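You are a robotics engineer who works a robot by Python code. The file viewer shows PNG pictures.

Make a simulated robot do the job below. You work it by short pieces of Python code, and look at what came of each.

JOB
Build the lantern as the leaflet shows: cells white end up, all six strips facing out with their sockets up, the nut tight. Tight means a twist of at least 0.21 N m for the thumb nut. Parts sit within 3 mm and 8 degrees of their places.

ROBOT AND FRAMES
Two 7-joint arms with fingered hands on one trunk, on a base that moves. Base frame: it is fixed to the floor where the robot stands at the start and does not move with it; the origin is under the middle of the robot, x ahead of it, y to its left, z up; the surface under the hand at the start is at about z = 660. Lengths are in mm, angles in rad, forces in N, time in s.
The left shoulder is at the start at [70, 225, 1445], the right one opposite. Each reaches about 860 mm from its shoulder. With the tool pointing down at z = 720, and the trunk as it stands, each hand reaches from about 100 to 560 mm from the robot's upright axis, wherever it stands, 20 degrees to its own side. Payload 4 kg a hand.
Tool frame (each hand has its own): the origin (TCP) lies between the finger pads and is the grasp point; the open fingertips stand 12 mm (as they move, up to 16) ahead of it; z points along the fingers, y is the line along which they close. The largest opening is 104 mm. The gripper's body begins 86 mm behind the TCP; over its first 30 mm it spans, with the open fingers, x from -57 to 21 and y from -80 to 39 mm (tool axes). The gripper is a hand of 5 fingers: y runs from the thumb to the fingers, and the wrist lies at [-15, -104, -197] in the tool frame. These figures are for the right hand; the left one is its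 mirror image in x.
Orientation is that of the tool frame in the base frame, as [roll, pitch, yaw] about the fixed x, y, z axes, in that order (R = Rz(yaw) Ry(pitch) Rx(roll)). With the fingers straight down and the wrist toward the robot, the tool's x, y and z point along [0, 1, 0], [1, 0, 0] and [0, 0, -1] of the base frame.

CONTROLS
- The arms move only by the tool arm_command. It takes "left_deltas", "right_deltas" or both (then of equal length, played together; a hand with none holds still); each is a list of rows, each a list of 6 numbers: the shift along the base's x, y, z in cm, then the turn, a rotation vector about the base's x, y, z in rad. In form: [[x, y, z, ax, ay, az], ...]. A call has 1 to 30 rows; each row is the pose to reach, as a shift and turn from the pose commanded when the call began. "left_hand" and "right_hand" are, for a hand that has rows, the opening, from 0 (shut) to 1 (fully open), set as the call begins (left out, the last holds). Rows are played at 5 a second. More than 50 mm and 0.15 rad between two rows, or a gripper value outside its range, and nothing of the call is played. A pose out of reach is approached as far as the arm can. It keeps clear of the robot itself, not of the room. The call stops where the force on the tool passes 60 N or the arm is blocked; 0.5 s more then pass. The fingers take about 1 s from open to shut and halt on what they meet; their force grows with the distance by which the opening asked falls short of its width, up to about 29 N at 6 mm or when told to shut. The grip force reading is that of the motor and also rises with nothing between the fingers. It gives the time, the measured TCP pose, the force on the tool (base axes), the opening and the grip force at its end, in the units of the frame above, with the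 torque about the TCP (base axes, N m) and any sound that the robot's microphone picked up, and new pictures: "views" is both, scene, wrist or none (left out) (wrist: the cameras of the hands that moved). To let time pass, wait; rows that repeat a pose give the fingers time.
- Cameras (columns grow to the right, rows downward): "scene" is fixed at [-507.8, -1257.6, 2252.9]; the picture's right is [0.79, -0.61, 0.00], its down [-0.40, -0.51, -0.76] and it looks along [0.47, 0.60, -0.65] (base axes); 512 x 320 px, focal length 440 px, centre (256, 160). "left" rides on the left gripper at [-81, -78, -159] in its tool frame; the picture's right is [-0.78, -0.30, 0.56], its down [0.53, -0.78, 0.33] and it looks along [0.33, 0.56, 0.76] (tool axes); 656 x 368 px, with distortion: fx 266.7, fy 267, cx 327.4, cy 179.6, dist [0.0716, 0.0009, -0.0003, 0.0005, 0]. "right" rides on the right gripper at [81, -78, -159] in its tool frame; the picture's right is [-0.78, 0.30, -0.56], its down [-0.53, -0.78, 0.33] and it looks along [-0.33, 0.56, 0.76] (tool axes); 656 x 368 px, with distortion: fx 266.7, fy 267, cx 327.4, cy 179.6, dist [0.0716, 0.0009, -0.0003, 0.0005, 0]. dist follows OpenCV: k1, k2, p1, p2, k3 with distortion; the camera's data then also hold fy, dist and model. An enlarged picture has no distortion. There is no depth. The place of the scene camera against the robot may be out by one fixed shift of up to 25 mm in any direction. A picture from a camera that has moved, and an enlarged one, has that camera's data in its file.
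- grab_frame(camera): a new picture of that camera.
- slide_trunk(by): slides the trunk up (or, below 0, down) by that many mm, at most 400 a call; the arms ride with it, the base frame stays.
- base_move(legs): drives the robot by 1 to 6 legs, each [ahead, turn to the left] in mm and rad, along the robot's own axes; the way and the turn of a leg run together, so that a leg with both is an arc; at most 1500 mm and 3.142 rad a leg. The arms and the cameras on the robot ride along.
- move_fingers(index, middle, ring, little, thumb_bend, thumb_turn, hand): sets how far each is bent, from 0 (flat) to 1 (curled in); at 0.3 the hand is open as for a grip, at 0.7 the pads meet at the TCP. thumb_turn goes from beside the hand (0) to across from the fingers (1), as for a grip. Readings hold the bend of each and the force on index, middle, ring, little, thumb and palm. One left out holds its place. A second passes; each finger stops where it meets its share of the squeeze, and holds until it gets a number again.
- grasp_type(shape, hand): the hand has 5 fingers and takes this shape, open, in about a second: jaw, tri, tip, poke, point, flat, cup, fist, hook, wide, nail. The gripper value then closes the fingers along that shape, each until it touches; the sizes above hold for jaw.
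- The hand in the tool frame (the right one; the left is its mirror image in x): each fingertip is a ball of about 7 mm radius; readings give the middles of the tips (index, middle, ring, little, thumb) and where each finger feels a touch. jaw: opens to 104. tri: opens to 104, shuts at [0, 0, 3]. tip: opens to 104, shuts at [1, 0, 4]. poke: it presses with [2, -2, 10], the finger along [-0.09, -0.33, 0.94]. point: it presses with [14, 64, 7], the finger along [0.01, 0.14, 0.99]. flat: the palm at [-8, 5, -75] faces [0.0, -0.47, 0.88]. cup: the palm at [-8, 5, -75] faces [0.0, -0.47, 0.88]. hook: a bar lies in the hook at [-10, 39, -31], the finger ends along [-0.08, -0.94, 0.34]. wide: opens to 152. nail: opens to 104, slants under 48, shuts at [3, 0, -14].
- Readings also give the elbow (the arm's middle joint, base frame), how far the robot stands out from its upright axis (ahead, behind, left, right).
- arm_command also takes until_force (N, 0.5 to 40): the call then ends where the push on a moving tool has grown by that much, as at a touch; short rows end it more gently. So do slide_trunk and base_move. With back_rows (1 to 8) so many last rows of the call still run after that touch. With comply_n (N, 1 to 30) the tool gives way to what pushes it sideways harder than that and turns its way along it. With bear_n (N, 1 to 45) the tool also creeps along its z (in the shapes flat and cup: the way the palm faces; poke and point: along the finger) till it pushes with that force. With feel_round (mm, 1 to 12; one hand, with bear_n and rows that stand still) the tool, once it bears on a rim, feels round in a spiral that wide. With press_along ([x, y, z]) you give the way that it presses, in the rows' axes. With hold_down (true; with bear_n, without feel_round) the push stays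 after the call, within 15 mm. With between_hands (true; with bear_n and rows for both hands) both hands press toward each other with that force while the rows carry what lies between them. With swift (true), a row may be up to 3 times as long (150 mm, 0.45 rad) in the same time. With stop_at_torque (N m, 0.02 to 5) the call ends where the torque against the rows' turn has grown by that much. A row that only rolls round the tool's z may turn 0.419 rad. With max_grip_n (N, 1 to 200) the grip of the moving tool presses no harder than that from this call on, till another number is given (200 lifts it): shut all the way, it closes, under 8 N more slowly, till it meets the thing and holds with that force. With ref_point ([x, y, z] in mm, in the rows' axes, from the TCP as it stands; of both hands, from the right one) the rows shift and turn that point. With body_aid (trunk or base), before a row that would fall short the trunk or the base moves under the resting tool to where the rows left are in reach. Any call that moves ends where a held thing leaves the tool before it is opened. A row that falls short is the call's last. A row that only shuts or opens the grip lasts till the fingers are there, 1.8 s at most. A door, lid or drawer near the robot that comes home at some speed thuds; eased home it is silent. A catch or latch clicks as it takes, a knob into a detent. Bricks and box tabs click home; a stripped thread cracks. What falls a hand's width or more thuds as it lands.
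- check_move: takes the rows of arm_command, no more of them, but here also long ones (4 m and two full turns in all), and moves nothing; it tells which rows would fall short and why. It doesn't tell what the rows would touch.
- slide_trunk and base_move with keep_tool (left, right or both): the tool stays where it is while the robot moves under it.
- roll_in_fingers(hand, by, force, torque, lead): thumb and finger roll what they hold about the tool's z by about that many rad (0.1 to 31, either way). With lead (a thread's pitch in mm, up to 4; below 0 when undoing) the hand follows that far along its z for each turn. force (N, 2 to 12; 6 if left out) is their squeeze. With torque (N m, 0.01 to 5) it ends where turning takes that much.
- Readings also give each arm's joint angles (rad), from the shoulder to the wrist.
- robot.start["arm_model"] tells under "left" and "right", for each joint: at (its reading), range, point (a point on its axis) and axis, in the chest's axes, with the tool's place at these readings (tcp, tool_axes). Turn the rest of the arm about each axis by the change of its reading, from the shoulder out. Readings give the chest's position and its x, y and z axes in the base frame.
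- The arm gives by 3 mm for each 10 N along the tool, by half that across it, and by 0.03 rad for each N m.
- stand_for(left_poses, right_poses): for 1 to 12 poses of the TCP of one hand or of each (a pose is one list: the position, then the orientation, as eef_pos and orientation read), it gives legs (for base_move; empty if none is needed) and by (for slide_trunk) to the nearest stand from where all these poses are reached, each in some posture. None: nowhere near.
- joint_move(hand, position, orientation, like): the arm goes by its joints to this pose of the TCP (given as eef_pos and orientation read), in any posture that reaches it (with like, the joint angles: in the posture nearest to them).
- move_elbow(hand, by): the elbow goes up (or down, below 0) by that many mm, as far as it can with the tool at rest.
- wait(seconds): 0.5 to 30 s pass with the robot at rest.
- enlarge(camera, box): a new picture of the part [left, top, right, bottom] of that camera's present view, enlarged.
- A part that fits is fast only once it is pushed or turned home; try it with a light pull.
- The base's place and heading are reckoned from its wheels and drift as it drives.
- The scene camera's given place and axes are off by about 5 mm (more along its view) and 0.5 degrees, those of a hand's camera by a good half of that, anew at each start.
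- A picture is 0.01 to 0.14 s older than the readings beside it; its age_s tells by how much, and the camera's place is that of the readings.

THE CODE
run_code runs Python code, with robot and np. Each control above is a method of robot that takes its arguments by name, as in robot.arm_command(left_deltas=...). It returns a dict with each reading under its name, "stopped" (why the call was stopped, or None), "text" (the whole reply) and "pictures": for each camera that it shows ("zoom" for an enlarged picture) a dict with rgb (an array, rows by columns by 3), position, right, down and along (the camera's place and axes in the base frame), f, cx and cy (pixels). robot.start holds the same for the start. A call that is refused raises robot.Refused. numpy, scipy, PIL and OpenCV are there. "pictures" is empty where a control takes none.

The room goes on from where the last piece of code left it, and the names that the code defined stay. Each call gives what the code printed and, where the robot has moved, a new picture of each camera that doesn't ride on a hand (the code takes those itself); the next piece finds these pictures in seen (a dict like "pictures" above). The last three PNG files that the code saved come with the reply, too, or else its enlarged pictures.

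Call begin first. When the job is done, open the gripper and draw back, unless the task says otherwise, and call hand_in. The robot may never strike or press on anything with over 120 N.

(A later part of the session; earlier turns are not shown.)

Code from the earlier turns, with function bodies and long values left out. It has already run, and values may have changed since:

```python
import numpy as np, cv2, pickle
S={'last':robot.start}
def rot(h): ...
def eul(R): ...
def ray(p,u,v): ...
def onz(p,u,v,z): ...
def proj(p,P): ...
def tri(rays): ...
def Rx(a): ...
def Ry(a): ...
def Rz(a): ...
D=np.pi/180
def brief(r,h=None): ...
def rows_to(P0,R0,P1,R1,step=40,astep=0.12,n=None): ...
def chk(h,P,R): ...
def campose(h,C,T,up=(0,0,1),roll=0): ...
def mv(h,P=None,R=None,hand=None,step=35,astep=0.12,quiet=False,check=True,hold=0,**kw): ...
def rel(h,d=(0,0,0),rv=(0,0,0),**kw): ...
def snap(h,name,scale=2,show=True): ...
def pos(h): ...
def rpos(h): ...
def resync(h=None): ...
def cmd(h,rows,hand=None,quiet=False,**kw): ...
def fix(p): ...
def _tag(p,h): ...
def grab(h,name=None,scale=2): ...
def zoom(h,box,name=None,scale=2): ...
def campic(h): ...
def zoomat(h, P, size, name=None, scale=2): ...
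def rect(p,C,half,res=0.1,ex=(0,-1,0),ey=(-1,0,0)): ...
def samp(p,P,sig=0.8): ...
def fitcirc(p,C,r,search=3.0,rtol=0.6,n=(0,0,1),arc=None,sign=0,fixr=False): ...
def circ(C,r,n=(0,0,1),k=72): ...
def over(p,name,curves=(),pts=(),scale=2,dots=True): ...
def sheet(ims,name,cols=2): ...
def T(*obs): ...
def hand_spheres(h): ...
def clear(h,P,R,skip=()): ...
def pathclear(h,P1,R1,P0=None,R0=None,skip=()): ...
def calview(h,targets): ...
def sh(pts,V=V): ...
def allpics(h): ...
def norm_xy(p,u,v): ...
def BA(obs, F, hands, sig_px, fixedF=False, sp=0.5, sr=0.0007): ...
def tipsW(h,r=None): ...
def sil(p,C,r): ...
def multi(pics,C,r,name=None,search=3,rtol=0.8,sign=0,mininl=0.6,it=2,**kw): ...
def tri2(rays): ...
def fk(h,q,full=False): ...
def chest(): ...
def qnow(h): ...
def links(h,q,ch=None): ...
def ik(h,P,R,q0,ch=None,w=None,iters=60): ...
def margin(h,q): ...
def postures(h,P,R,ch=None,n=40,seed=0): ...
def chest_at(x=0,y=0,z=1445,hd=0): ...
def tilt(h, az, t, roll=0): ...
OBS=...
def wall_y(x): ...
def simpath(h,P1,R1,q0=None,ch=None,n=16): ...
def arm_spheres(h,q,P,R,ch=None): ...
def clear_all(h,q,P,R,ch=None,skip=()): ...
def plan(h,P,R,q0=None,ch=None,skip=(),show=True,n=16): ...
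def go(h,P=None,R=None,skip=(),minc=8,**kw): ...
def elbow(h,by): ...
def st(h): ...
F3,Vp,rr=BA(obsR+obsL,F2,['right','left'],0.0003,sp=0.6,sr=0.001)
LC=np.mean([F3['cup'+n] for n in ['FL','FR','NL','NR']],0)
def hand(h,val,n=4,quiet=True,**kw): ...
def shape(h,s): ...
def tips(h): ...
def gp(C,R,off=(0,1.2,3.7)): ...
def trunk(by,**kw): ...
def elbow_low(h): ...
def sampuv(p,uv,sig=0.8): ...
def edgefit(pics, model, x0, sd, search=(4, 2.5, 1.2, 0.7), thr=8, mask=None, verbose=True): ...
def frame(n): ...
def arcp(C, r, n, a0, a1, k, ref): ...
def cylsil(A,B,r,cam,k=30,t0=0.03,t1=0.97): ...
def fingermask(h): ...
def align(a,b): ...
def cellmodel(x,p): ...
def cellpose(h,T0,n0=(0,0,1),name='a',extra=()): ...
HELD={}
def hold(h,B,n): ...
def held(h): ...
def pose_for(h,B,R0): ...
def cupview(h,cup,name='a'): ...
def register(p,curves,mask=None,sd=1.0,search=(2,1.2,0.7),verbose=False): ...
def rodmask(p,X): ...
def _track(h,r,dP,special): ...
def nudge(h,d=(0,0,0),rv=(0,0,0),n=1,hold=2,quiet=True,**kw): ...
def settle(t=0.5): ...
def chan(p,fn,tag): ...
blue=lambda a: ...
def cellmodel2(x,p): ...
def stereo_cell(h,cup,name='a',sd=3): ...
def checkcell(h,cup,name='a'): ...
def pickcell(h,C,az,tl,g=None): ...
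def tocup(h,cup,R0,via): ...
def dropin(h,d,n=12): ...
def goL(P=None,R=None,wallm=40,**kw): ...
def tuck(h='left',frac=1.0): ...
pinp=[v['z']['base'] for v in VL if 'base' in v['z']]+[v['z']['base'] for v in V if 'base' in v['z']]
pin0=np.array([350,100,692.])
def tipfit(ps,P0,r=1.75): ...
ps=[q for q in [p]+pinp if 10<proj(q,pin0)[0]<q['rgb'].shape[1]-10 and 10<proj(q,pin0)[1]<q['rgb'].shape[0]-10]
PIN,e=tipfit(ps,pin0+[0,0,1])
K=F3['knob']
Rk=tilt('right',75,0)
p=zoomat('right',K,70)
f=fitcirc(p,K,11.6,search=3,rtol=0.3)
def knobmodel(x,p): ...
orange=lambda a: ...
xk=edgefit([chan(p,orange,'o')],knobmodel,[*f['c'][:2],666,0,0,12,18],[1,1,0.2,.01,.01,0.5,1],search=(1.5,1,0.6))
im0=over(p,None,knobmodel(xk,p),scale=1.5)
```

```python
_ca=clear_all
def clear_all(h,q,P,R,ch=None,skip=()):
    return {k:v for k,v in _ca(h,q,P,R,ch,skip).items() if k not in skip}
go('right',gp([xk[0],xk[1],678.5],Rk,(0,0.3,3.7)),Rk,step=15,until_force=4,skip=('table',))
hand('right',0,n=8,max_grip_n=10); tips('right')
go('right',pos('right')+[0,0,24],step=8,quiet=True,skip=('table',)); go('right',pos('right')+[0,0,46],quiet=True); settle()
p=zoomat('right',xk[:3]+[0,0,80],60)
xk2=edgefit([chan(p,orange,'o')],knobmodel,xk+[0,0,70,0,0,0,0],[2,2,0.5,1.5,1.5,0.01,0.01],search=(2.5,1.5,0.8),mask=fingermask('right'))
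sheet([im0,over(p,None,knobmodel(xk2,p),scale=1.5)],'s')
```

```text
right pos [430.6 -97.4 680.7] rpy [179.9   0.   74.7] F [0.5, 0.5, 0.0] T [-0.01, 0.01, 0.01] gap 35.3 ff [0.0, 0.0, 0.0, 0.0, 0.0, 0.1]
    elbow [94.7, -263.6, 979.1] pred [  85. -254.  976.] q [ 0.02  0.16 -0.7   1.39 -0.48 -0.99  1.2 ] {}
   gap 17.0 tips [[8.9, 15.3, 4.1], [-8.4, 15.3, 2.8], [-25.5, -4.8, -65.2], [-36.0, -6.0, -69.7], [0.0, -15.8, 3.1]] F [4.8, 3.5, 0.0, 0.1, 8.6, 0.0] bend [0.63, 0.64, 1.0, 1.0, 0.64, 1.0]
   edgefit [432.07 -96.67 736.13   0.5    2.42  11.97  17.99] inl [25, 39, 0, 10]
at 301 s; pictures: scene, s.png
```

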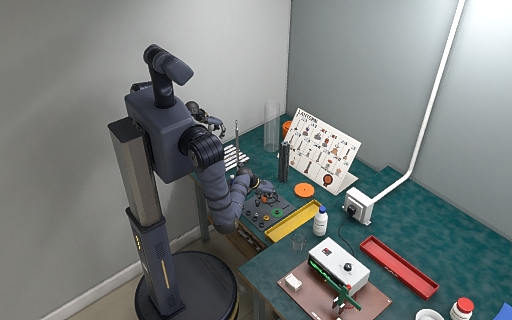

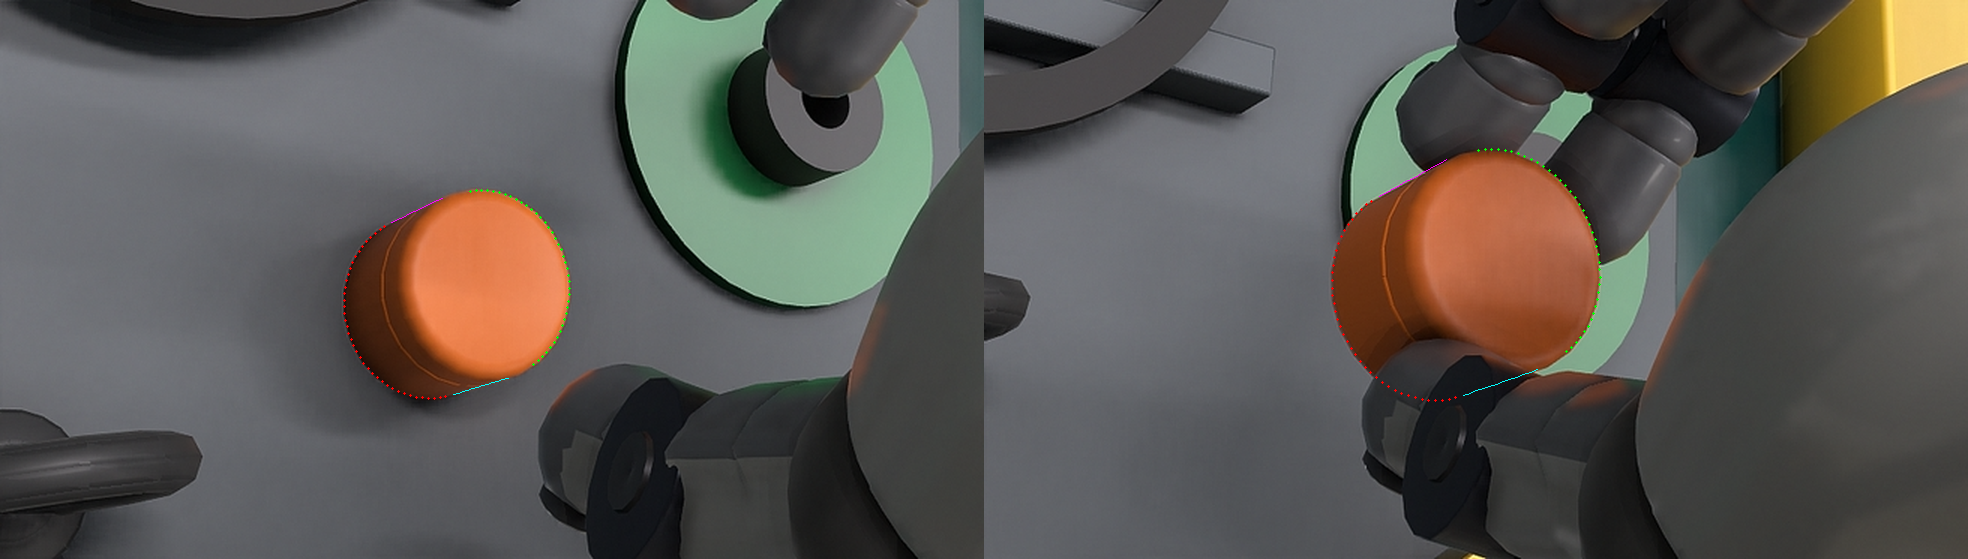

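```python
OBS['cells']=(LC[0],LC[1],42,660,750)
nk=np.array([xk2[3]*D,xk2[4]*D,1]); hold('right',xk2[:3],nk/np.linalg.norm(nk))
R0=tilt('right',38,0); q=qnow('right')
for B in [(350,-30,770),(335,70,770),PIN+[0,0,60],PIN+[0,0,22],PIN-[0,0,10]]:
    q,_,_=plan('right',*pose_for('right',B,R0),q)
```

```text
plan right [348.64 -29.64 786.18] q [-0.15 -0.12 -0.74  1.67 -0.83 -1.63  1.59] elb [  36. -170.  981.] err 0.000 marg 0.28 {'rod': 37}
plan right [333.64  70.36 786.18] q [-0.1  -0.34 -0.85  1.39 -0.93 -1.66  1.74] elb [  53. -100.  999.] err 0.000 marg 0.06 {'rod': 33, 'cells': 57}
plan right [348.13 100.69 770.31] q [ 0.03 -0.38 -0.9   1.19 -0.83 -1.67  1.86] elb [  93.  -86. 1005.] err 0.000 marg 0.02 {'rod': 43, 'base': 58, 'cells': 20}
plan right [348.13 100.69 732.31] q [ 0.08 -0.38 -0.92  1.03 -0.78 -1.58  1.97] elb [ 106.  -86. 1006.] err 0.000 marg 0.02 {'rod': 43, 'base': 21, 'cells': 15, 'table': 55}
plan right [348.13 100.69 700.31] q [ 0.15 -0.38 -0.99  0.86 -0.67 -1.52  2.09] elb [ 127.  -85. 1010.] err 0.000 marg 0.02 {'rod': 43, 'base': -10, 'cells': 12, 'table': 23}
at 301 s; pictures: none, as the robot has not moved
```

```python
OBS['base']=(LC[0],LC[1],68,660,683)
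go('right',*pose_for('right',(400,-70,775),tilt('right',60,0)),quiet=True)
for B in [(345,-10,775),(335,70,770),PIN+[0,0,60]]: go('right',*pose_for('right',B,R0),quiet=True)
go('right',*pose_for('right',PIN+[0,0,24],R0),step=12,hold=2); settle()
def knob_over_pin(h='right'):
    B,n=held(h); ps=[]
    for hh in ['right','left']:
        try: ps.append(zoomat(hh,PIN+[0,0,14],62))
        except ValueError: pass
    m=fingermask(h); ims=[]
    for p in ps:
        x=edgefit([chan(p,orange,'o')],knobmodel,[*B,n[0]/D,n[1]/D,12,18],[2,2,0.05,1,1,0.01,0.01],search=(2.5,1.5,0.8),mask=m)
        f=fitcirc(p,PIN,1.75,search=2,rtol=0.3,sign=-1); print(p['hand'],'knob',x[:5],'pin',f['c']-PIN,f['inl'],'knob-pin',x[:3]-f['c'])
        ims.append(over(p,None,knobmodel(x,p)+[circ(f['c'],1.75)],scale=1.5))
    sheet(ims,'s')
knob_over_pin()
```

```text
Traceback (most recent call last):
  File "code70", line 4, in <module>
    for B in [(345,-10,775),(335,70,770),PIN+[0,0,60]]: go('right',*pose_for('right',B,R0),quiet=True)
                                                        ~~^^^^^^^^^^^^^^^^^^^^^^^^^^^^^^^^^^^^^^^^^^^^
RuntimeError: NOT IN REACH: right hand would fall short: row 2 (row 2: the arm would meet the robot's body; short by 9.0 mm and 0.0 rad; the last pose is in reach with the trunk moved by -50.0 mm; with body_aid the robot looks for a place from which the rows are in reach)
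right fingertips at the last pose, as now bent (base frame): [[365.0, 95.0, 766.0], [351.0, 83.0, 767.0], [324.0, 87.0, 834.0], [314.0, 80.0, 839.0], [338.0, 113.0, 767.0]]
at 306 s; pictures: scene
```

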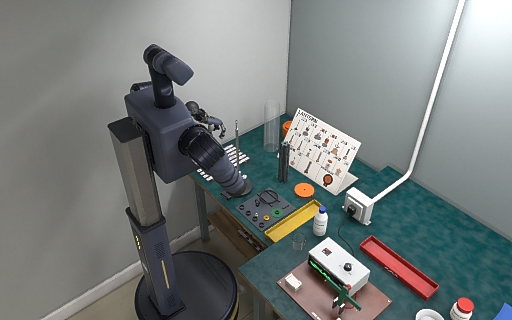

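```python
st('right'); st('left')
goL(pos('left')+[10,-10,60])
trunk(-60,keep_tool='right'); st('right'); st('left')
for B in [PIN+[0,0,60],PIN+[0,0,24],PIN-[0,0,11]]: print(chk('right',*pose_for('right',B,R0))[:200].split('\n')[0])
```

```text
right q [ 0.48 -0.11 -1.52  1.38  0.01 -1.96  2.33] elbow [219.6, -168.5, 1016.4] out [489.0, 270.0, 402.0, 308.0] chest [0.8, 0.9, 1305.0]
    left q [-0.2   0.34  0.16  2.05  0.54 -1.24 -0.02] elbow [27.6, 338.8, 998.7] out [489.0, 270.0, 402.0, 308.0] chest [0.8, 0.9, 1305.0]
left pos [438.4 278.5 942.3] rpy [-179.7    8.1   85.3] F [-0.1, 0.4, 0.6] T [-0.02, -0.02, 0.0] gap 26.6 ff [0.0, 0.1, 0.0, 0.0, 0.1, 0.0]
    elbow [59.4, 350.0, 999.5] pred [ 61. 349. 998.] q [-0.1   0.38  0.16  2.17  0.55 -1.44  0.09] {}
left pos [438.  280.2 882.9] rpy [-179.7    8.1   85.1] F [-0.4, -0.4, 0.4] T [-0.01, 0.03, 0.0] gap 26.6 ff [0.0, 0.1, 0.0, 0.1, 0.0, 0.0]
right pos [333.9  72.5 787.5] rpy [-179.3   -2.3   37.7] F [0.4, 0.7, -0.5] T [0.03, 0.01, -0.02] gap 16.4 ff [6.5, 3.1, 0.0, 0.1, 8.7, 0.1]
   chest [-0.5, 0.2, 1246.7] [-740.0, 200.0]
    right q [ 0.88 -0.14 -1.83  1.55  0.59 -2.01  2.71] elbow [316.3, -162.6, 1037.6] out [498.0, 270.0, 415.0, 308.0] chest [-0.5, 0.2, 1246.7]
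    left q [-0.1   0.38  0.15  2.17  0.55 -1.42  0.09] elbow [57.9, 351.6, 942.7] out [498.0, 270.0, 415.0, 308.0] chest [-0.5, 0.2, 1246.7]
every row is in reach
every row is in reach
right hand would fall short: row 9, 10 (row 9: the arm would meet the robot's body; short by 10.0 mm and 0.0 rad; the last pose is in reach with the trunk moved by -50.0 mm; with body_aid the robot lo
at 310 s; pictures: scene
```

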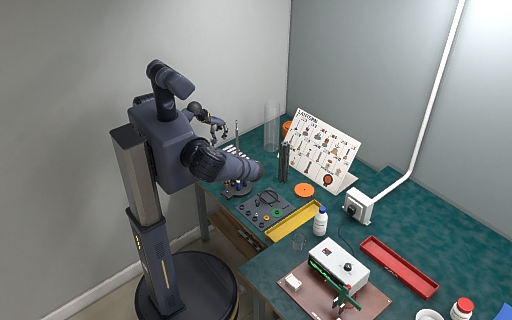

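```python
for az in (42,46,50,55):
    R_=tilt('right',az,0); print(az,chk('right',*pose_for('right',PIN-[0,0,13],R_))[:200].split('\n')[0]); plan('right',*pose_for('right',PIN-[0,0,13],R_))
```

```text
42 right hand would fall short: row 10 (row 10: the arm would meet the robot's body; short by 10.0 mm and 0.0 rad; the last pose is in reach with the trunk moved by -50.0 mm; with body_aid the robot look
plan right [348.11 100.59 697.31] q [ 0.79 -0.26 -1.96  1.16  0.52 -1.72  2.6 ] elb [ 286. -121. 1020.] err 0.000 marg -0.00 {'rod': 41, 'base': 1, 'cells': 8, 'table': 20}
46 every row is in reach
plan right [348.1  100.5  697.31] q [ 0.8  -0.25 -1.98  1.19  0.51 -1.7   2.57] elb [ 290. -126. 1021.] err 0.000 marg -0.00 {'rod': 39, 'base': 1, 'cells': 5, 'table': 20}
50 every row is in reach
plan right [348.09 100.4  697.31] q [ 0.81 -0.23 -2.    1.23  0.49 -1.68  2.53] elb [ 294. -131. 1023.] err 0.000 marg -0.00 {'rod': 35, 'base': 0, 'cells': 1, 'table': 20}
55 every row is in reach
plan right [348.09 100.28 697.31] q [ 0.83 -0.22 -2.03  1.27  0.47 -1.65  2.49] elb [ 299. -137. 1026.] err 0.000 marg -0.00 {'rod': 30, 'base': -1, 'cells': -4, 'table': 20}
at 310 s; pictures: scene
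```

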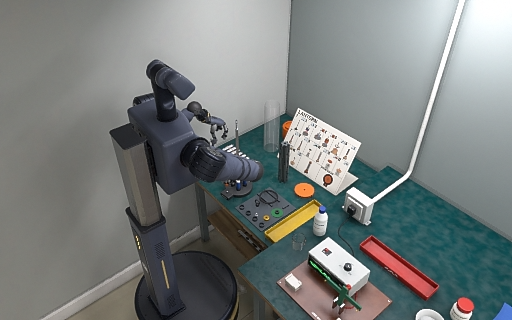

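```python
lib13=r'''
def hand_spheres(h):
    s=1 if h=='right' else -1; tp=np.array(S['last'][h+'_fingertips'],float)
    L=[(t,9) for t in tp]
    for i,t in enumerate(tp[:4]):
        if t[2]>-35: L.append(((t[0],0.5*t[1]+28,-32+min(t[2],0)*0.5),12))
        else: L.append(((t[0],26,-45),13))
    L.append(((0,0.55*tp[4][1]-22,-32),15))
    L+=[((0,-45,-75),25),((0,20,-80),25),((-35*s,20,-80),25),((-15*s,-25,-105),41),((-15*s,-60,-145),48),((-15*s,-104,-197),55),((81*s,-78,-159),32),((50*s,-78,-165),20)]
    return np.array([l[0] for l in L],float),np.array([l[1] for l in L],float)
_ca=globals().get('_ca')
'''
open('lib13.py','w').write(lib13); exec(lib13)
R0=tilt('right',47,0)
go('right',*pose_for('right',PIN+[0,0,60],R0))
go('right',*pose_for('right',PIN+[0,0,24],R0),step=12,hold=2); settle()
def knob_over_pin(h='right'):
    B,n=held(h); ps=[]
    for hh in ['right','left']:
        try: ps.append(zoomat(hh,PIN+[0,0,14],62))
        except ValueError: pass
    m=fingermask(h); ims=[]
    for p in ps:
        x=edgefit([chan(p,orange,'o')],knobmodel,[*B,n[0]/D,n[1]/D,12,18],[2,2,0.05,1,1,0.01,0.01],search=(2.5,1.5,0.8),mask=m)
        f=fitcirc(p,PIN,1.75,search=2,rtol=0.3,sign=-1) or dict(c=PIN,inl=0); print(p['hand'],'knob',x[:5],'pin',f['c']-PIN,f['inl'],'knob-pin',x[:3]-f['c'])
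        ims.append(over(p,None,knobmodel(x,p)+[circ(f['c'],1.75)],scale=1.5))
    sheet(ims,'s')
knob_over_pin()
```

```text
right pos [349.6 100.7 769.8] rpy [-179.6   -1.9   47.2] F [0.7, 0.5, -0.5] T [-0.03, -0.02, 0.01] gap 16.4 ff [6.3, 3.0, 0.0, 0.0, 8.6, 0.1]
    elbow [305.6, -144.5, 1025.9] pred [ 321. -140. 1048.] q [ 0.84 -0.18 -1.82  1.44  0.46 -1.92  2.49] {'rod': 39, 'cells': 20}
right pos [347.2 101.3 735. ] rpy [-179.6   -2.3   46.8] F [-0.4, -0.4, -0.7] T [-0.01, 0.0, 0.01] gap 16.5 ff [6.1, 3.5, 0.0, 0.0, 8.6, 0.0]
    elbow [281.2, -147.5, 1003.3] pred [ 294. -141. 1016.] q [ 0.73 -0.18 -1.8   1.34  0.34 -1.86  2.45] {'rod': 38, 'base': 38, 'cells': 11}
   edgefit [349.33 100.65 718.28  -2.05   0.01  12.    18.  ] inl [28, 39, 0, 10]
right knob [349.33 100.65 718.28  -2.05   0.01] pin [1.02 0.1  0.  ] 0.7 knob-pin [-1.18  0.23 24.15]
   edgefit [348.67 102.31 718.27  -1.99  -1.24  12.    18.  ] inl [30, 24, 0, 6]
left knob [348.67 102.31 718.27  -1.99  -1.24] pin [1.47 1.17 0.  ] 0.5444444444444444 knob-pin [-2.29  0.81 24.14]
at 312 s; pictures: scene, s.png
```

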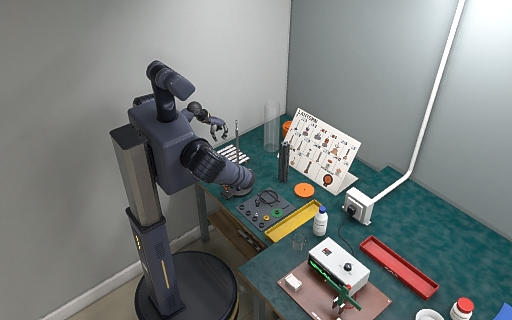

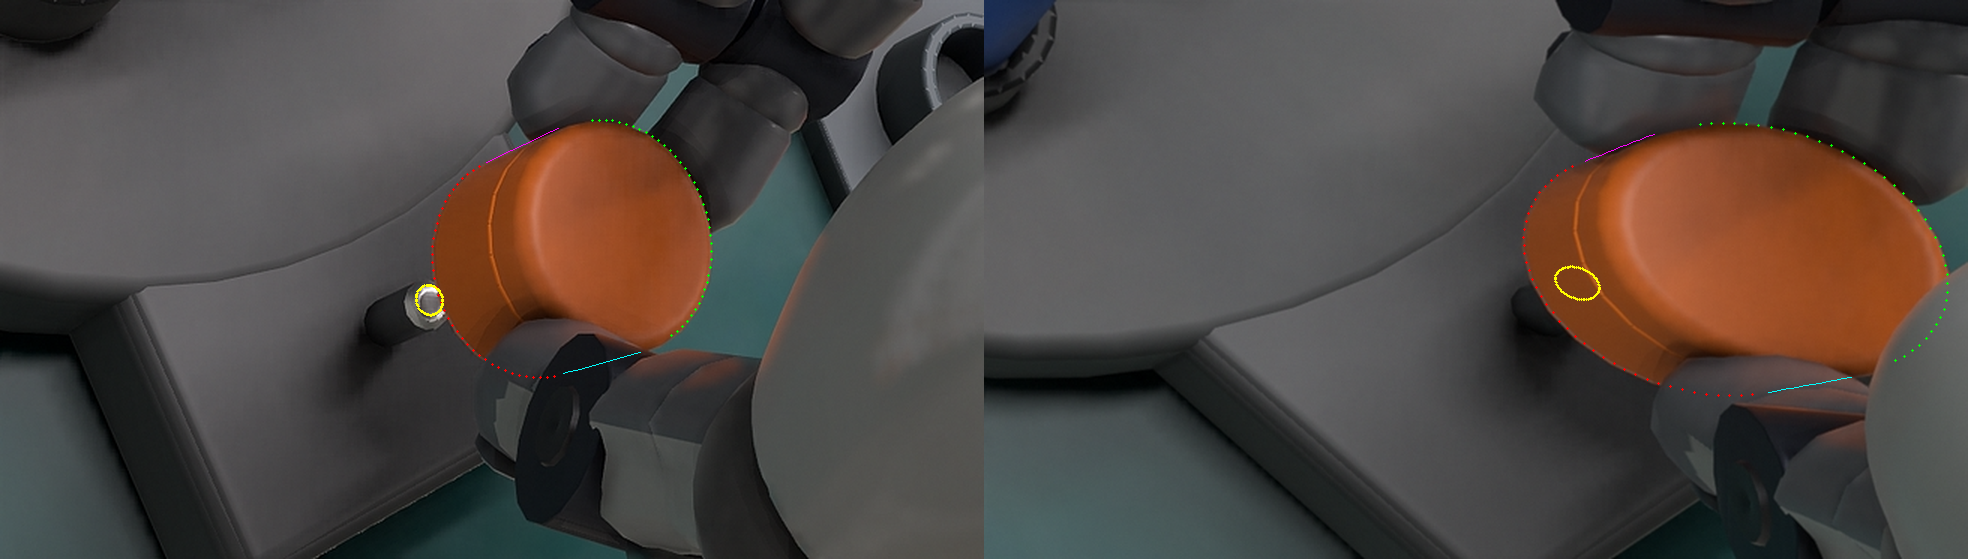

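```python
nudge('right',(1.1,-0.2,-18),n=3,hold=1); z0=pos('right')[2]; print(held('right')[0]-PIN)
r=cmd('right',[[0,0,-0.15*k,0,0,0] for k in range(1,14)],until_force=4)
print('went',z0-pos('right')[2], held('right')[0]-PIN); tips('right')
p=zoomat('right',PIN,62); over(p,'a',[circ(PIN-[0,0,12],12)])
```

```text
[1.23 0.25 6.05]
right pos [348.4 102.1 707.8] rpy [-179.4   -2.3   46.7] F [0.3, 0.0, 1.0] T [-0.02, 0.01, 0.0] gap 17.3 ff [6.8, 3.3, 0.1, 0.1, 9.3, 0.0]
   STOPPED: stopped in row 9 (right hand): the force on the tool changed by as much as was asked; the commanded pose now lies on the row's line, as far along as the tool got
went 8.55928733191763 [ 1.2   0.27 -2.51]
   gap 17.3 tips [[8.1, 14.9, 4.5], [-8.2, 13.7, 2.6], [-25.5, -4.8, -65.2], [-36.0, -6.0, -69.7], [-0.7, -15.9, 2.9]] F [6.8, 3.3, 0.1, 0.1, 9.3, 0.0] bend [0.64, 0.65, 1.0, 1.0, 0.63, 1.0]
at 315 s; pictures: scene, a.png
```

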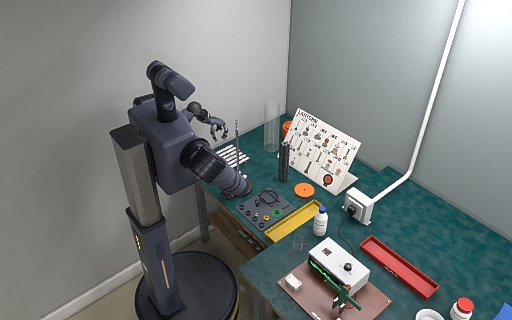

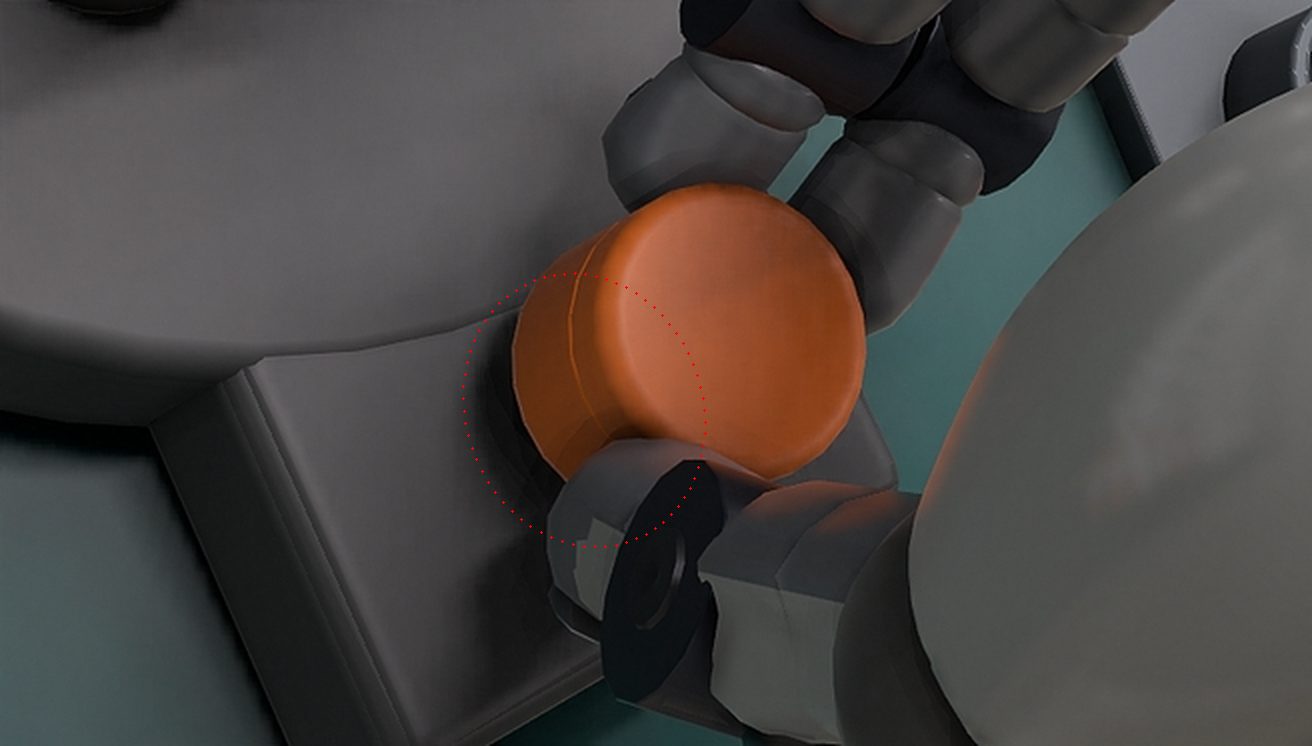

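```python
B,n=held('right')
x=edgefit([chan(p,orange,'o')],knobmodel,[*B,0,0,12,18],[2,2,0.7,3,3,0.01,0.01],search=(2.5,1.5,0.8),mask=fingermask('right'))
print(x[:3]-PIN, 'in tool', rot('right').T@(x[:3]-pos('right')), HELD['right'][0]); over(p,'a',knobmodel(x,p))
r=settle(1); brief(r,'right'); print(r['text'][:200])
```

```text
edgefit [350.57  99.68 691.88   0.07   3.74  12.    18.  ] inl [25, 36, 0, 11]
[ 1.08 -0.64 -2.26] in tool [-0.49  1.79 15.9 ] [ 0.25  1.26 16.19]
right pos [348.1 101.2 708.7] rpy [-179.4   -2.3   46.7] F [0.9, -0.2, 0.6] T [0.0, -0.01, 0.01] gap 17.3 ff [6.2, 3.7, 0.0, 0.0, 8.9, 0.0]
clock: 316.4
left_eef_pos: [438.0, 280.2, 882.5]
left_orientation: [-3.137, 0.141, 1.486]
left_ft_force: [0.5, -0.1, 0.0]
left_mean force: [-0.06, -0.06, 0.19]
left_wrist_torque: [-0.01, -0.01, -0.02]
at 316 s; pictures: scene, a.png
```

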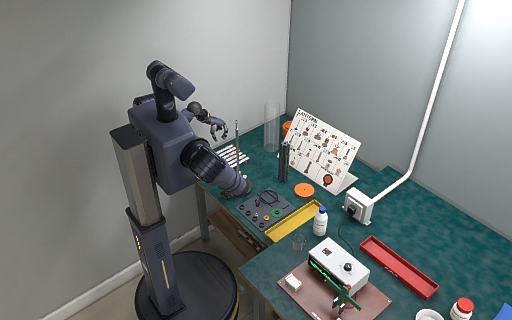

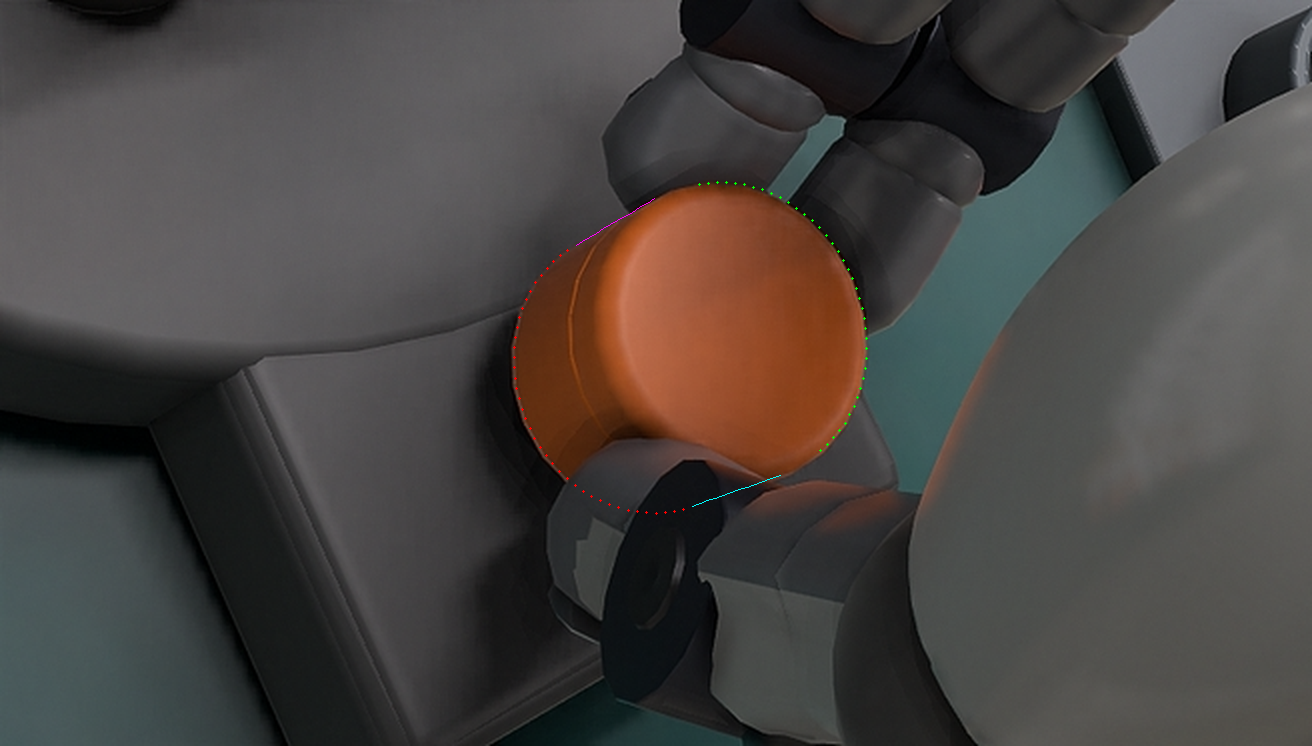

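```python
def mf(h,r=None):
    r=r or S['last']; return np.array(r.get(h+'_mean force',r[h+'_ft_force']))
r=nudge('right',(0,0,-0.7),hold=4); print('down',mf('right'))
for d in [(0,1.5,0),(0,-3,0),(0,1.5,0),(1.5,0,0),(-3,0,0),(1.5,0,0)]:
    r=nudge('right',d,hold=4); print(d,mf('right'),r['right_wrist_torque'],r['right_finger forces'])
```

```text
down [-1.02  0.49  0.89]
(0, 1.5, 0) [-0.5  -0.88 -0.28] [-0.05, 0.01, 0.0] [5.2, 4.9, 0.1, 0.0, 8.4, 0.1]
(0, -3, 0) [-0.5   0.55 -0.22] [-0.01, 0.02, 0.0] [4.8, 2.6, 0.0, 0.1, 8.6, 0.1]
(0, 1.5, 0) [-0.76  0.72  0.2 ] [-0.01, 0.03, 0.0] [4.8, 3.0, 0.1, 0.1, 8.8, 0.1]
(1.5, 0, 0) [-2.48  0.31  0.24] [0.04, -0.02, -0.05] [4.2, 3.8, 0.0, 0.0, 9.3, 0.0]
(-3, 0, 0) [-0.06  0.2  -0.24] [0.0, 0.03, -0.02] [5.3, 3.2, 0.1, 0.0, 8.2, 0.1]
(1.5, 0, 0) [-0.47  0.65  0.15] [0.02, 0.04, 0.02] [5.4, 2.9, 0.1, 0.0, 8.4, 0.0]
at 324 s; pictures: scene
```

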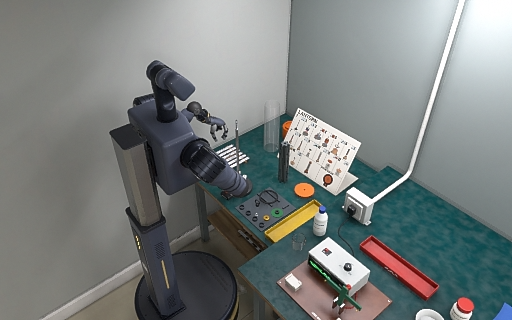

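```python
nudge('right',(-0.6,0,0),hold=2,max_grip_n=16); tips('right'); z0=pos('right')[2]
r=cmd('right',[[0,0,-0.1*k,0,0,0] for k in range(1,13)],until_force=12)
print('went',z0-pos('right')[2], held('right')[0]-PIN); tips('right'); print([ (k,r[k]) for k in r if k not in robot.start])
p=zoomat('right',PIN,62); B,n=held('right')
x=edgefit([chan(p,orange,'o')],knobmodel,[*B,0,0,12,18],[2,2,1.5,3,3,0.01,0.01],search=(2.5,1.5,0.8),mask=fingermask('right'))
print(x[:3]-PIN); over(p,'a',knobmodel(x,p)+[circ(PIN-[0,0,12],12)])
```

```text
gap 14.6 tips [[8.0, 14.3, 3.4], [-8.7, 13.7, 3.4], [-25.5, -4.8, -65.2], [-36.0, -6.0, -69.7], [-1.3, -14.7, 2.9]] F [8.3, 5.4, 0.0, 0.0, 14.2, 0.0] bend [0.65, 0.65, 1.0, 1.0, 0.64, 1.0]
right pos [349.2 100.9 696.5] rpy [-179.6   -2.5   46.6] F [-3.2, -0.6, 4.3] T [0.04, 0.02, -0.02] gap 15.1 ff [8.6, 5.2, 0.0, 0.1, 15.4, 0.1]
went 11.848840332031273 [  0.62   0.79 -14.86]
   gap 15.1 tips [[9.8, 13.5, 5.1], [-9.4, 14.2, 3.1], [-25.5, -4.8, -65.2], [-36.0, -6.0, -69.7], [-1.6, -15.5, 3.1]] F [8.6, 5.2, 0.0, 0.1, 15.4, 0.1] bend [0.65, 0.65, 1.0, 1.0, 0.64, 1.0]
[('right_touch', [[8.0, 11.3, 4.1], [-7.0, 9.7, 3.5], None, None, [0.3, -11.1, 3.0]]), ("right joints allow a turn about the tool's z of", [0.0, -3.665])]
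   edgefit [350.06 100.53 681.03  -0.74   4.11  12.    18.  ] inl [26, 37, 0, 7]
[  0.57   0.21 -13.11]
at 328 s; pictures: scene, a.png
```

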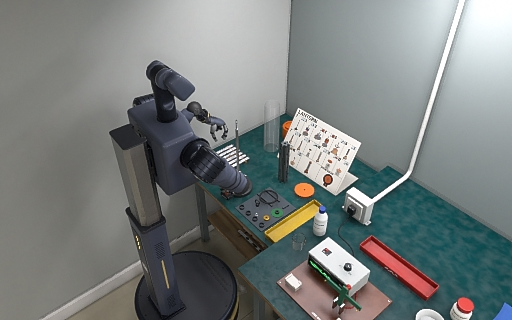

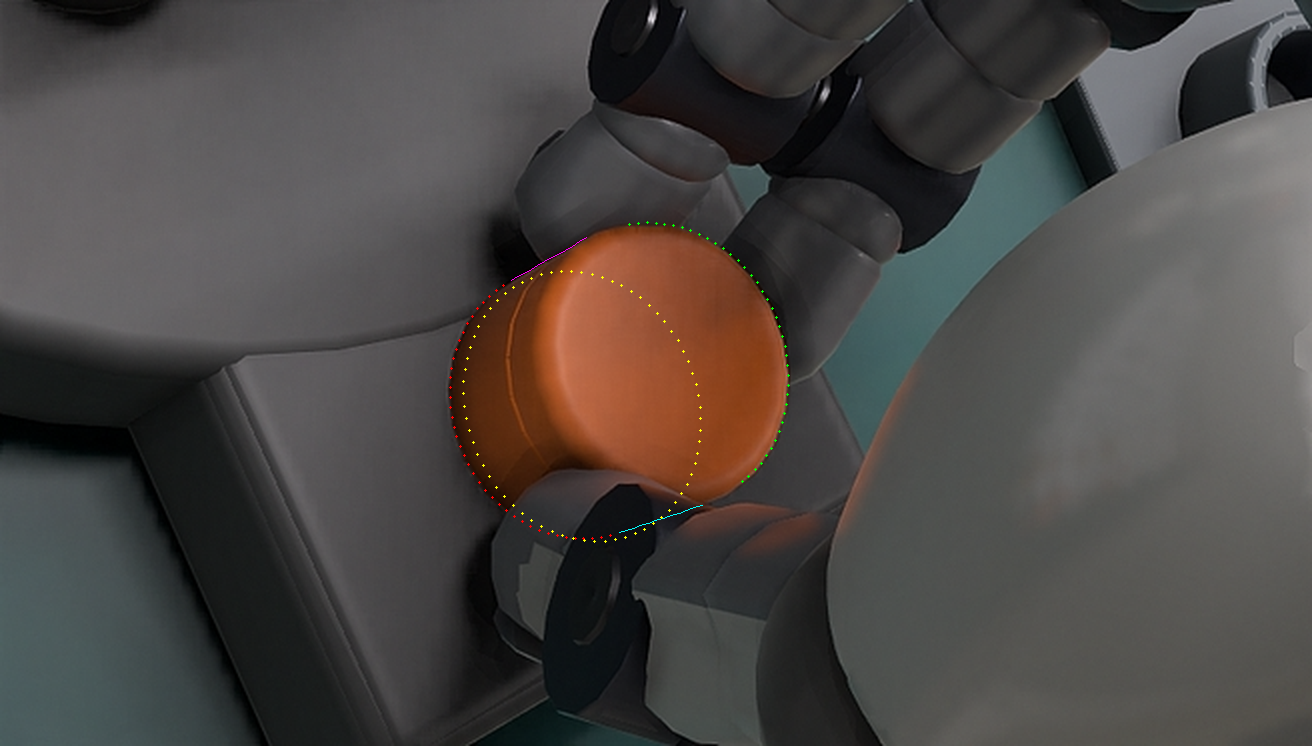

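```python
z0=pos('right')[2]
r=cmd('right',[[-0.04*min(k,1),0,-0.07*k,0,0,0] for k in range(1,7)],until_force=8)
print('went',z0-pos('right')[2]); tips('right'); print([ (k,r[k]) for k in r if k not in robot.start])
hand('right',0.30,n=4); tips('right')
go('right',pos('right')+[0,0,35],step=12,skip=('base','cells'),quiet=True); settle()
p=zoomat('right',PIN,62)
x=edgefit([chan(p,orange,'o')],knobmodel,[*PIN[:2],681,0,0,12,18],[2,2,1.5,3,3,0.01,0.01],search=(2.5,1.5,0.8),mask=fingermask('right'))
print(x[:3]-PIN); over(p,'a',knobmodel(x,p))
```

```text
right pos [347.9 100.2 695.7] rpy [-179.7   -2.5   46.7] F [-0.9, -2.0, 6.6] T [-0.01, -0.05, -0.05] gap 15.6 ff [10.8, 6.1, 0.0, 0.0, 15.4, 0.0]
went -0.2581176757813637
   gap 15.6 tips [[9.8, 13.5, 5.1], [-8.9, 12.3, 3.1], [-25.5, -4.8, -65.2], [-36.0, -6.0, -69.7], [-1.5, -15.1, 2.9]] F [10.8, 6.1, 0.0, 0.0, 15.4, 0.0] bend [0.65, 0.66, 1.0, 1.0, 0.64, 1.0]
[('right_touch', [[7.5, 10.3, 3.4], [-7.0, 10.5, 3.4], None, None, [-0.1, -11.0, 0.9]]), ("right joints allow a turn about the tool's z of", [0.0, -3.665])]
    heard snap
   gap 31.9 tips [[9.2, 22.4, 2.4], [-8.5, 22.0, 4.4], [-24.5, -7.0, -56.2], [-35.7, -9.2, -62.2], [-0.8, -24.0, 3.1]] F [0.1, 0.0, 0.0, 0.0, 0.1, 0.0] bend [0.58, 0.58, 0.95, 0.96, 0.57, 1.0]
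   edgefit [348.27  99.1  682.93   1.56  -0.78  12.    18.  ] inl [39, 37, 0, 12]
[ -1.23  -1.23 -11.21]
at 334 s; pictures: scene, a.png
```

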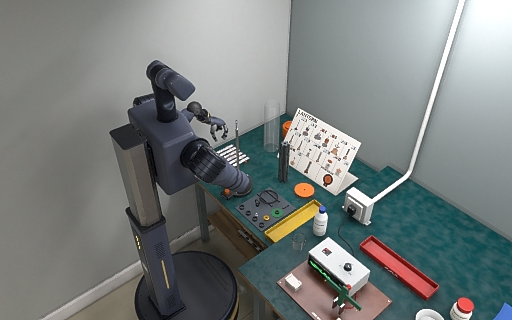

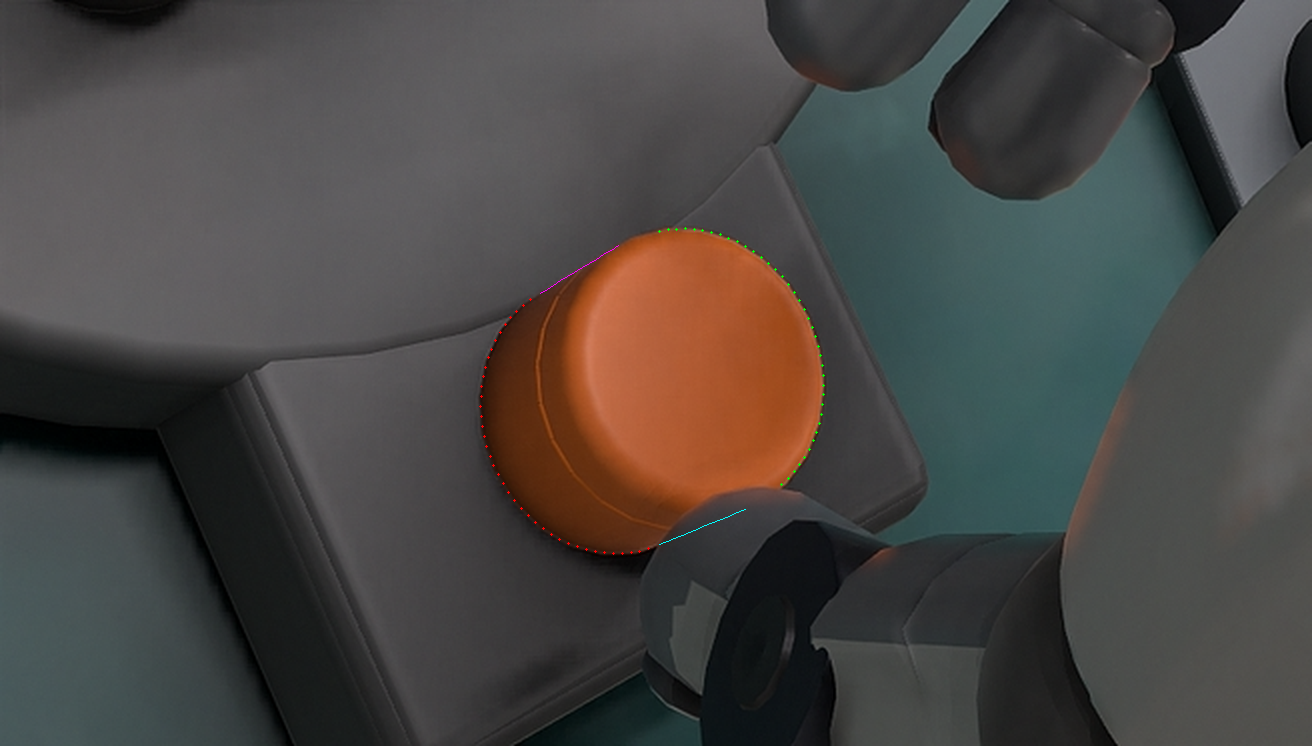

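```python
go('right',pos('right')+[-8,-10,45],skip=('base',),minc=4,quiet=True)
go('right',(350,0,800),tilt('right',65,10))
go('right',(390,-130,830),tilt('right',80,30)); settle()
p=zoomat('right',PIN,62)
x=edgefit([chan(p,orange,'o')],knobmodel,[*PIN[:2],682,0,0,12,18],[2,2,2,3,3,0.01,0.01],search=(2.5,1.5,0.8))
pL=zoomat('left',PIN,62)
x=edgefit([chan(p,orange,'o'),chan(pL,orange,'o')],knobmodel,x,[2,2,2,3,3,0.01,0.01],search=(2.5,1.5,0.8))
print(x[:3]-PIN); sheet([over(q,None,knobmodel(x,q),scale=1.5) for q in (p,pL)],'s'); grab('right','a')
```

```text
right pos [349.6  -0.3 797.7] rpy [-179.9  -10.    65. ] F [-0.5, -0.5, 0.2] T [0.01, -0.02, -0.02] gap 31.9 ff [0.0, 0.0, 0.0, 0.1, 0.0, 0.0]
    elbow [288.3, -307.1, 1014.5] pred [ 315. -295. 1037.] q [ 0.77  0.31 -1.77  2.02  0.08 -1.81  2.22] {'cells': 30}
right pos [ 387.8 -127.8  827.9] rpy [-179.9  -30.1   80. ] F [0.4, -0.1, -0.6] T [0.0, -0.03, -0.03] gap 31.9 ff [0.0, 0.0, 0.0, 0.1, 0.0, 0.1]
    elbow [209.1, -495.8, 1121.3] pred [ 213. -497. 1127.] q [ 0.88  1.02 -1.83  2.22 -0.18 -0.91  2.25] {}
   edgefit [350.06 100.09 682.75   2.66   0.81  12.    18.  ] inl [40, 40, 12, 12]
   edgefit [350.21 100.79 681.43   3.     2.31  12.01  18.  ] inl [40, 40, 12, 12, 8, 14, 1, 0]
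[  0.71   0.47 -12.7 ]
at 337 s; pictures: scene, s.png, a.png
```

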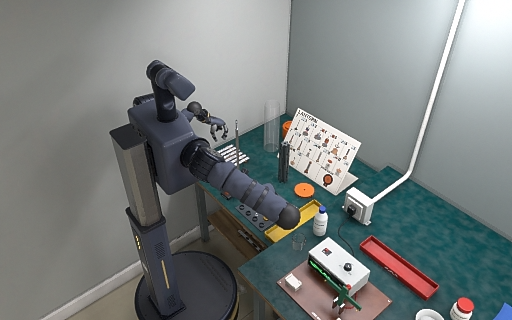

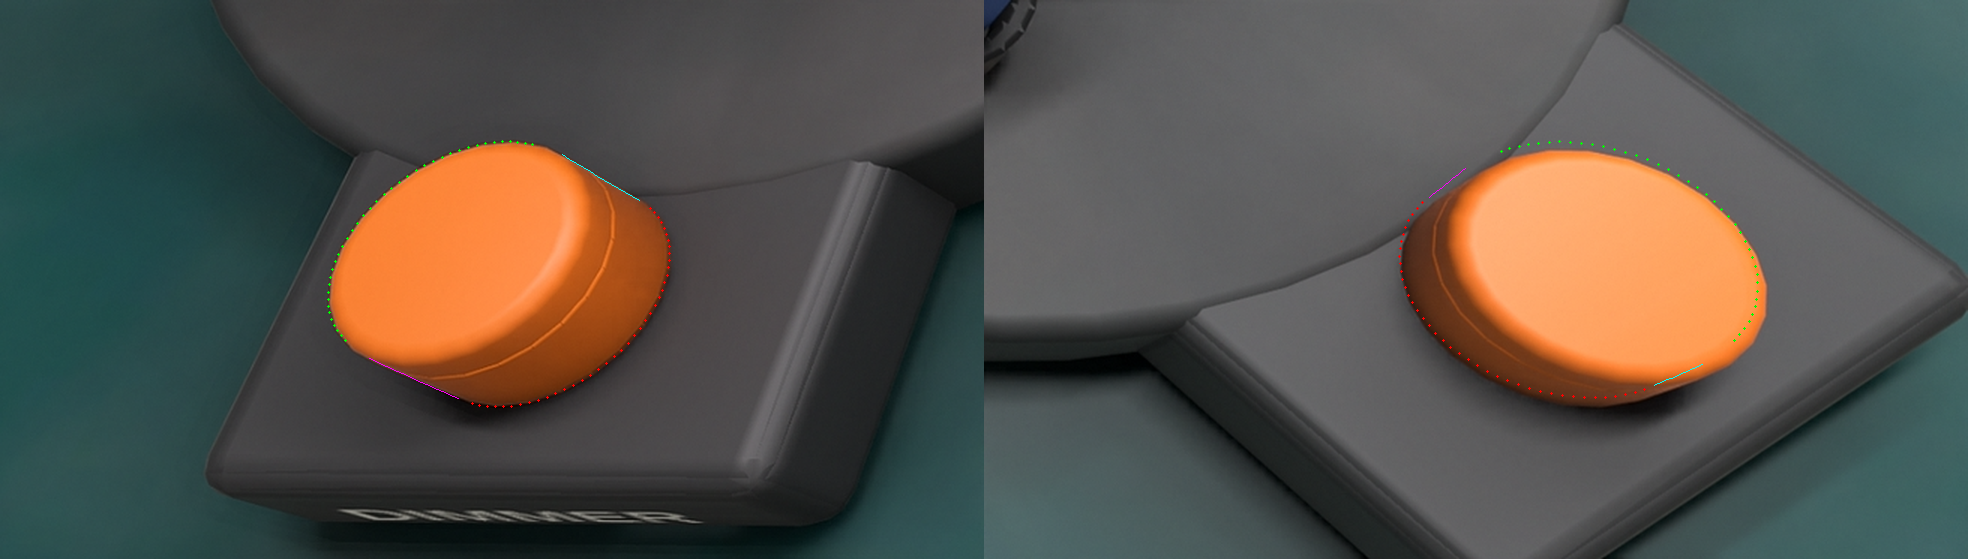

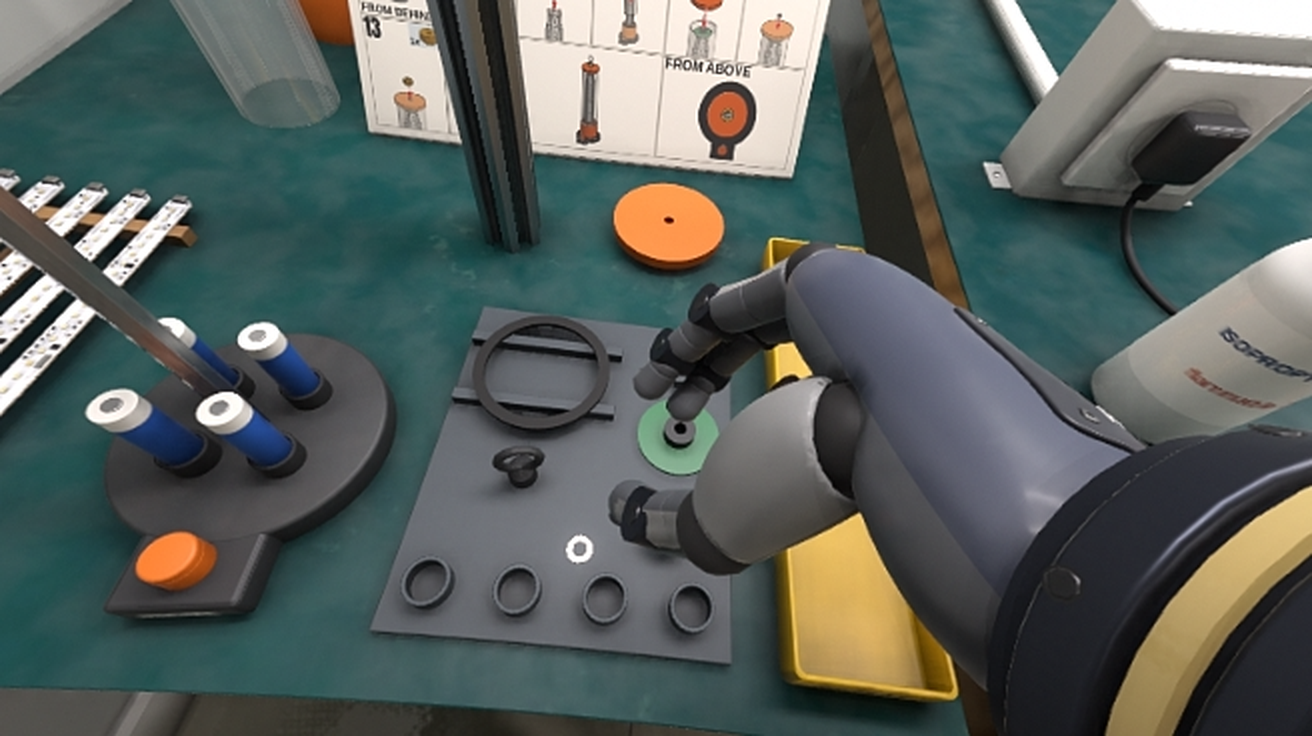

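```python
elbow('right',-120)
trunk(130)
for C,T_,ro in [((520,330,1130),(900,300,720),0),((500,290,1150),(900,330,720),0.2),((560,330,1130),(940,330,720),0.3),((520,200,1180),(940,300,720),0.3)]:
    P,R=campose('left',C,T_,roll=ro); print(np.array(eul(R))/D,P+R@np.array([15,-104,-197])); plan('left',P,R)
```

```text
right q [-0.12  0.79 -0.63  2.22  0.1  -0.88  1.37] elbow [57.0, -450.5, 1006.3] out [498.0, 270.0, 416.0, 527.0] chest [-1.2, -0.1, 1245.4]
left pos [ 439.1  278.6 1012.5] rpy [-179.7    8.1   85.1] F [0.0, 0.9, -0.1] T [0.03, 0.04, -0.01] gap 26.6 ff [0.0, 0.0, 0.0, 0.0, 0.0, 0.0]
right pos [ 389.  -128.5  958.9] rpy [-180.   -30.1   79.9] F [-0.6, -0.3, -0.4] T [-0.02, 0.0, -0.01] gap 31.9 ff [0.0, 0.0, 0.0, 0.0, 0.0, 0.0]
   chest [-0.0, -0.1, 1375.5] [-870.0, 70.0]
[171.17  37.43  97.45] [ 476.21  421.72 1098.3 ]
plan left [623.74 319.47 965.52] q [ 0.31  0.27  0.28  1.32  0.89 -1.   -0.1 ] elb [ 184.  317. 1079.] err 0.000 marg 0.34 {'wall': -6}
[169.77  29.71  98.51] [ 453.28  383.74 1130.9 ]
plan left [603.88 305.21 985.98] q [ 0.22  0.24  0.24  1.57  0.67 -1.03  0.06] elb [ 158.  308. 1068.] err 0.000 marg 0.34 {'wall': 31}
[170.    25.8   88.71] [ 530.07  431.45 1117.84]
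plan left [664.65 338.31 965.97] q [ 0.49  0.34  0.17  1.1   0.87 -0.99 -0.3 ] elb [ 234.  337. 1111.] err 0.000 marg 0.34 {'tube': 55, 'wall': -15}
[169.6   25.79 101.93] [ 467.46  291.78 1167.65]
plan left [ 620.88  232.56 1016.63] q [ 0.27  0.11  0.1   1.7   0.32 -1.09  0.31] elb [ 175.  263. 1065.] err 0.000 marg 0.34 {'wall': 43}
at 342 s; pictures: scene
```

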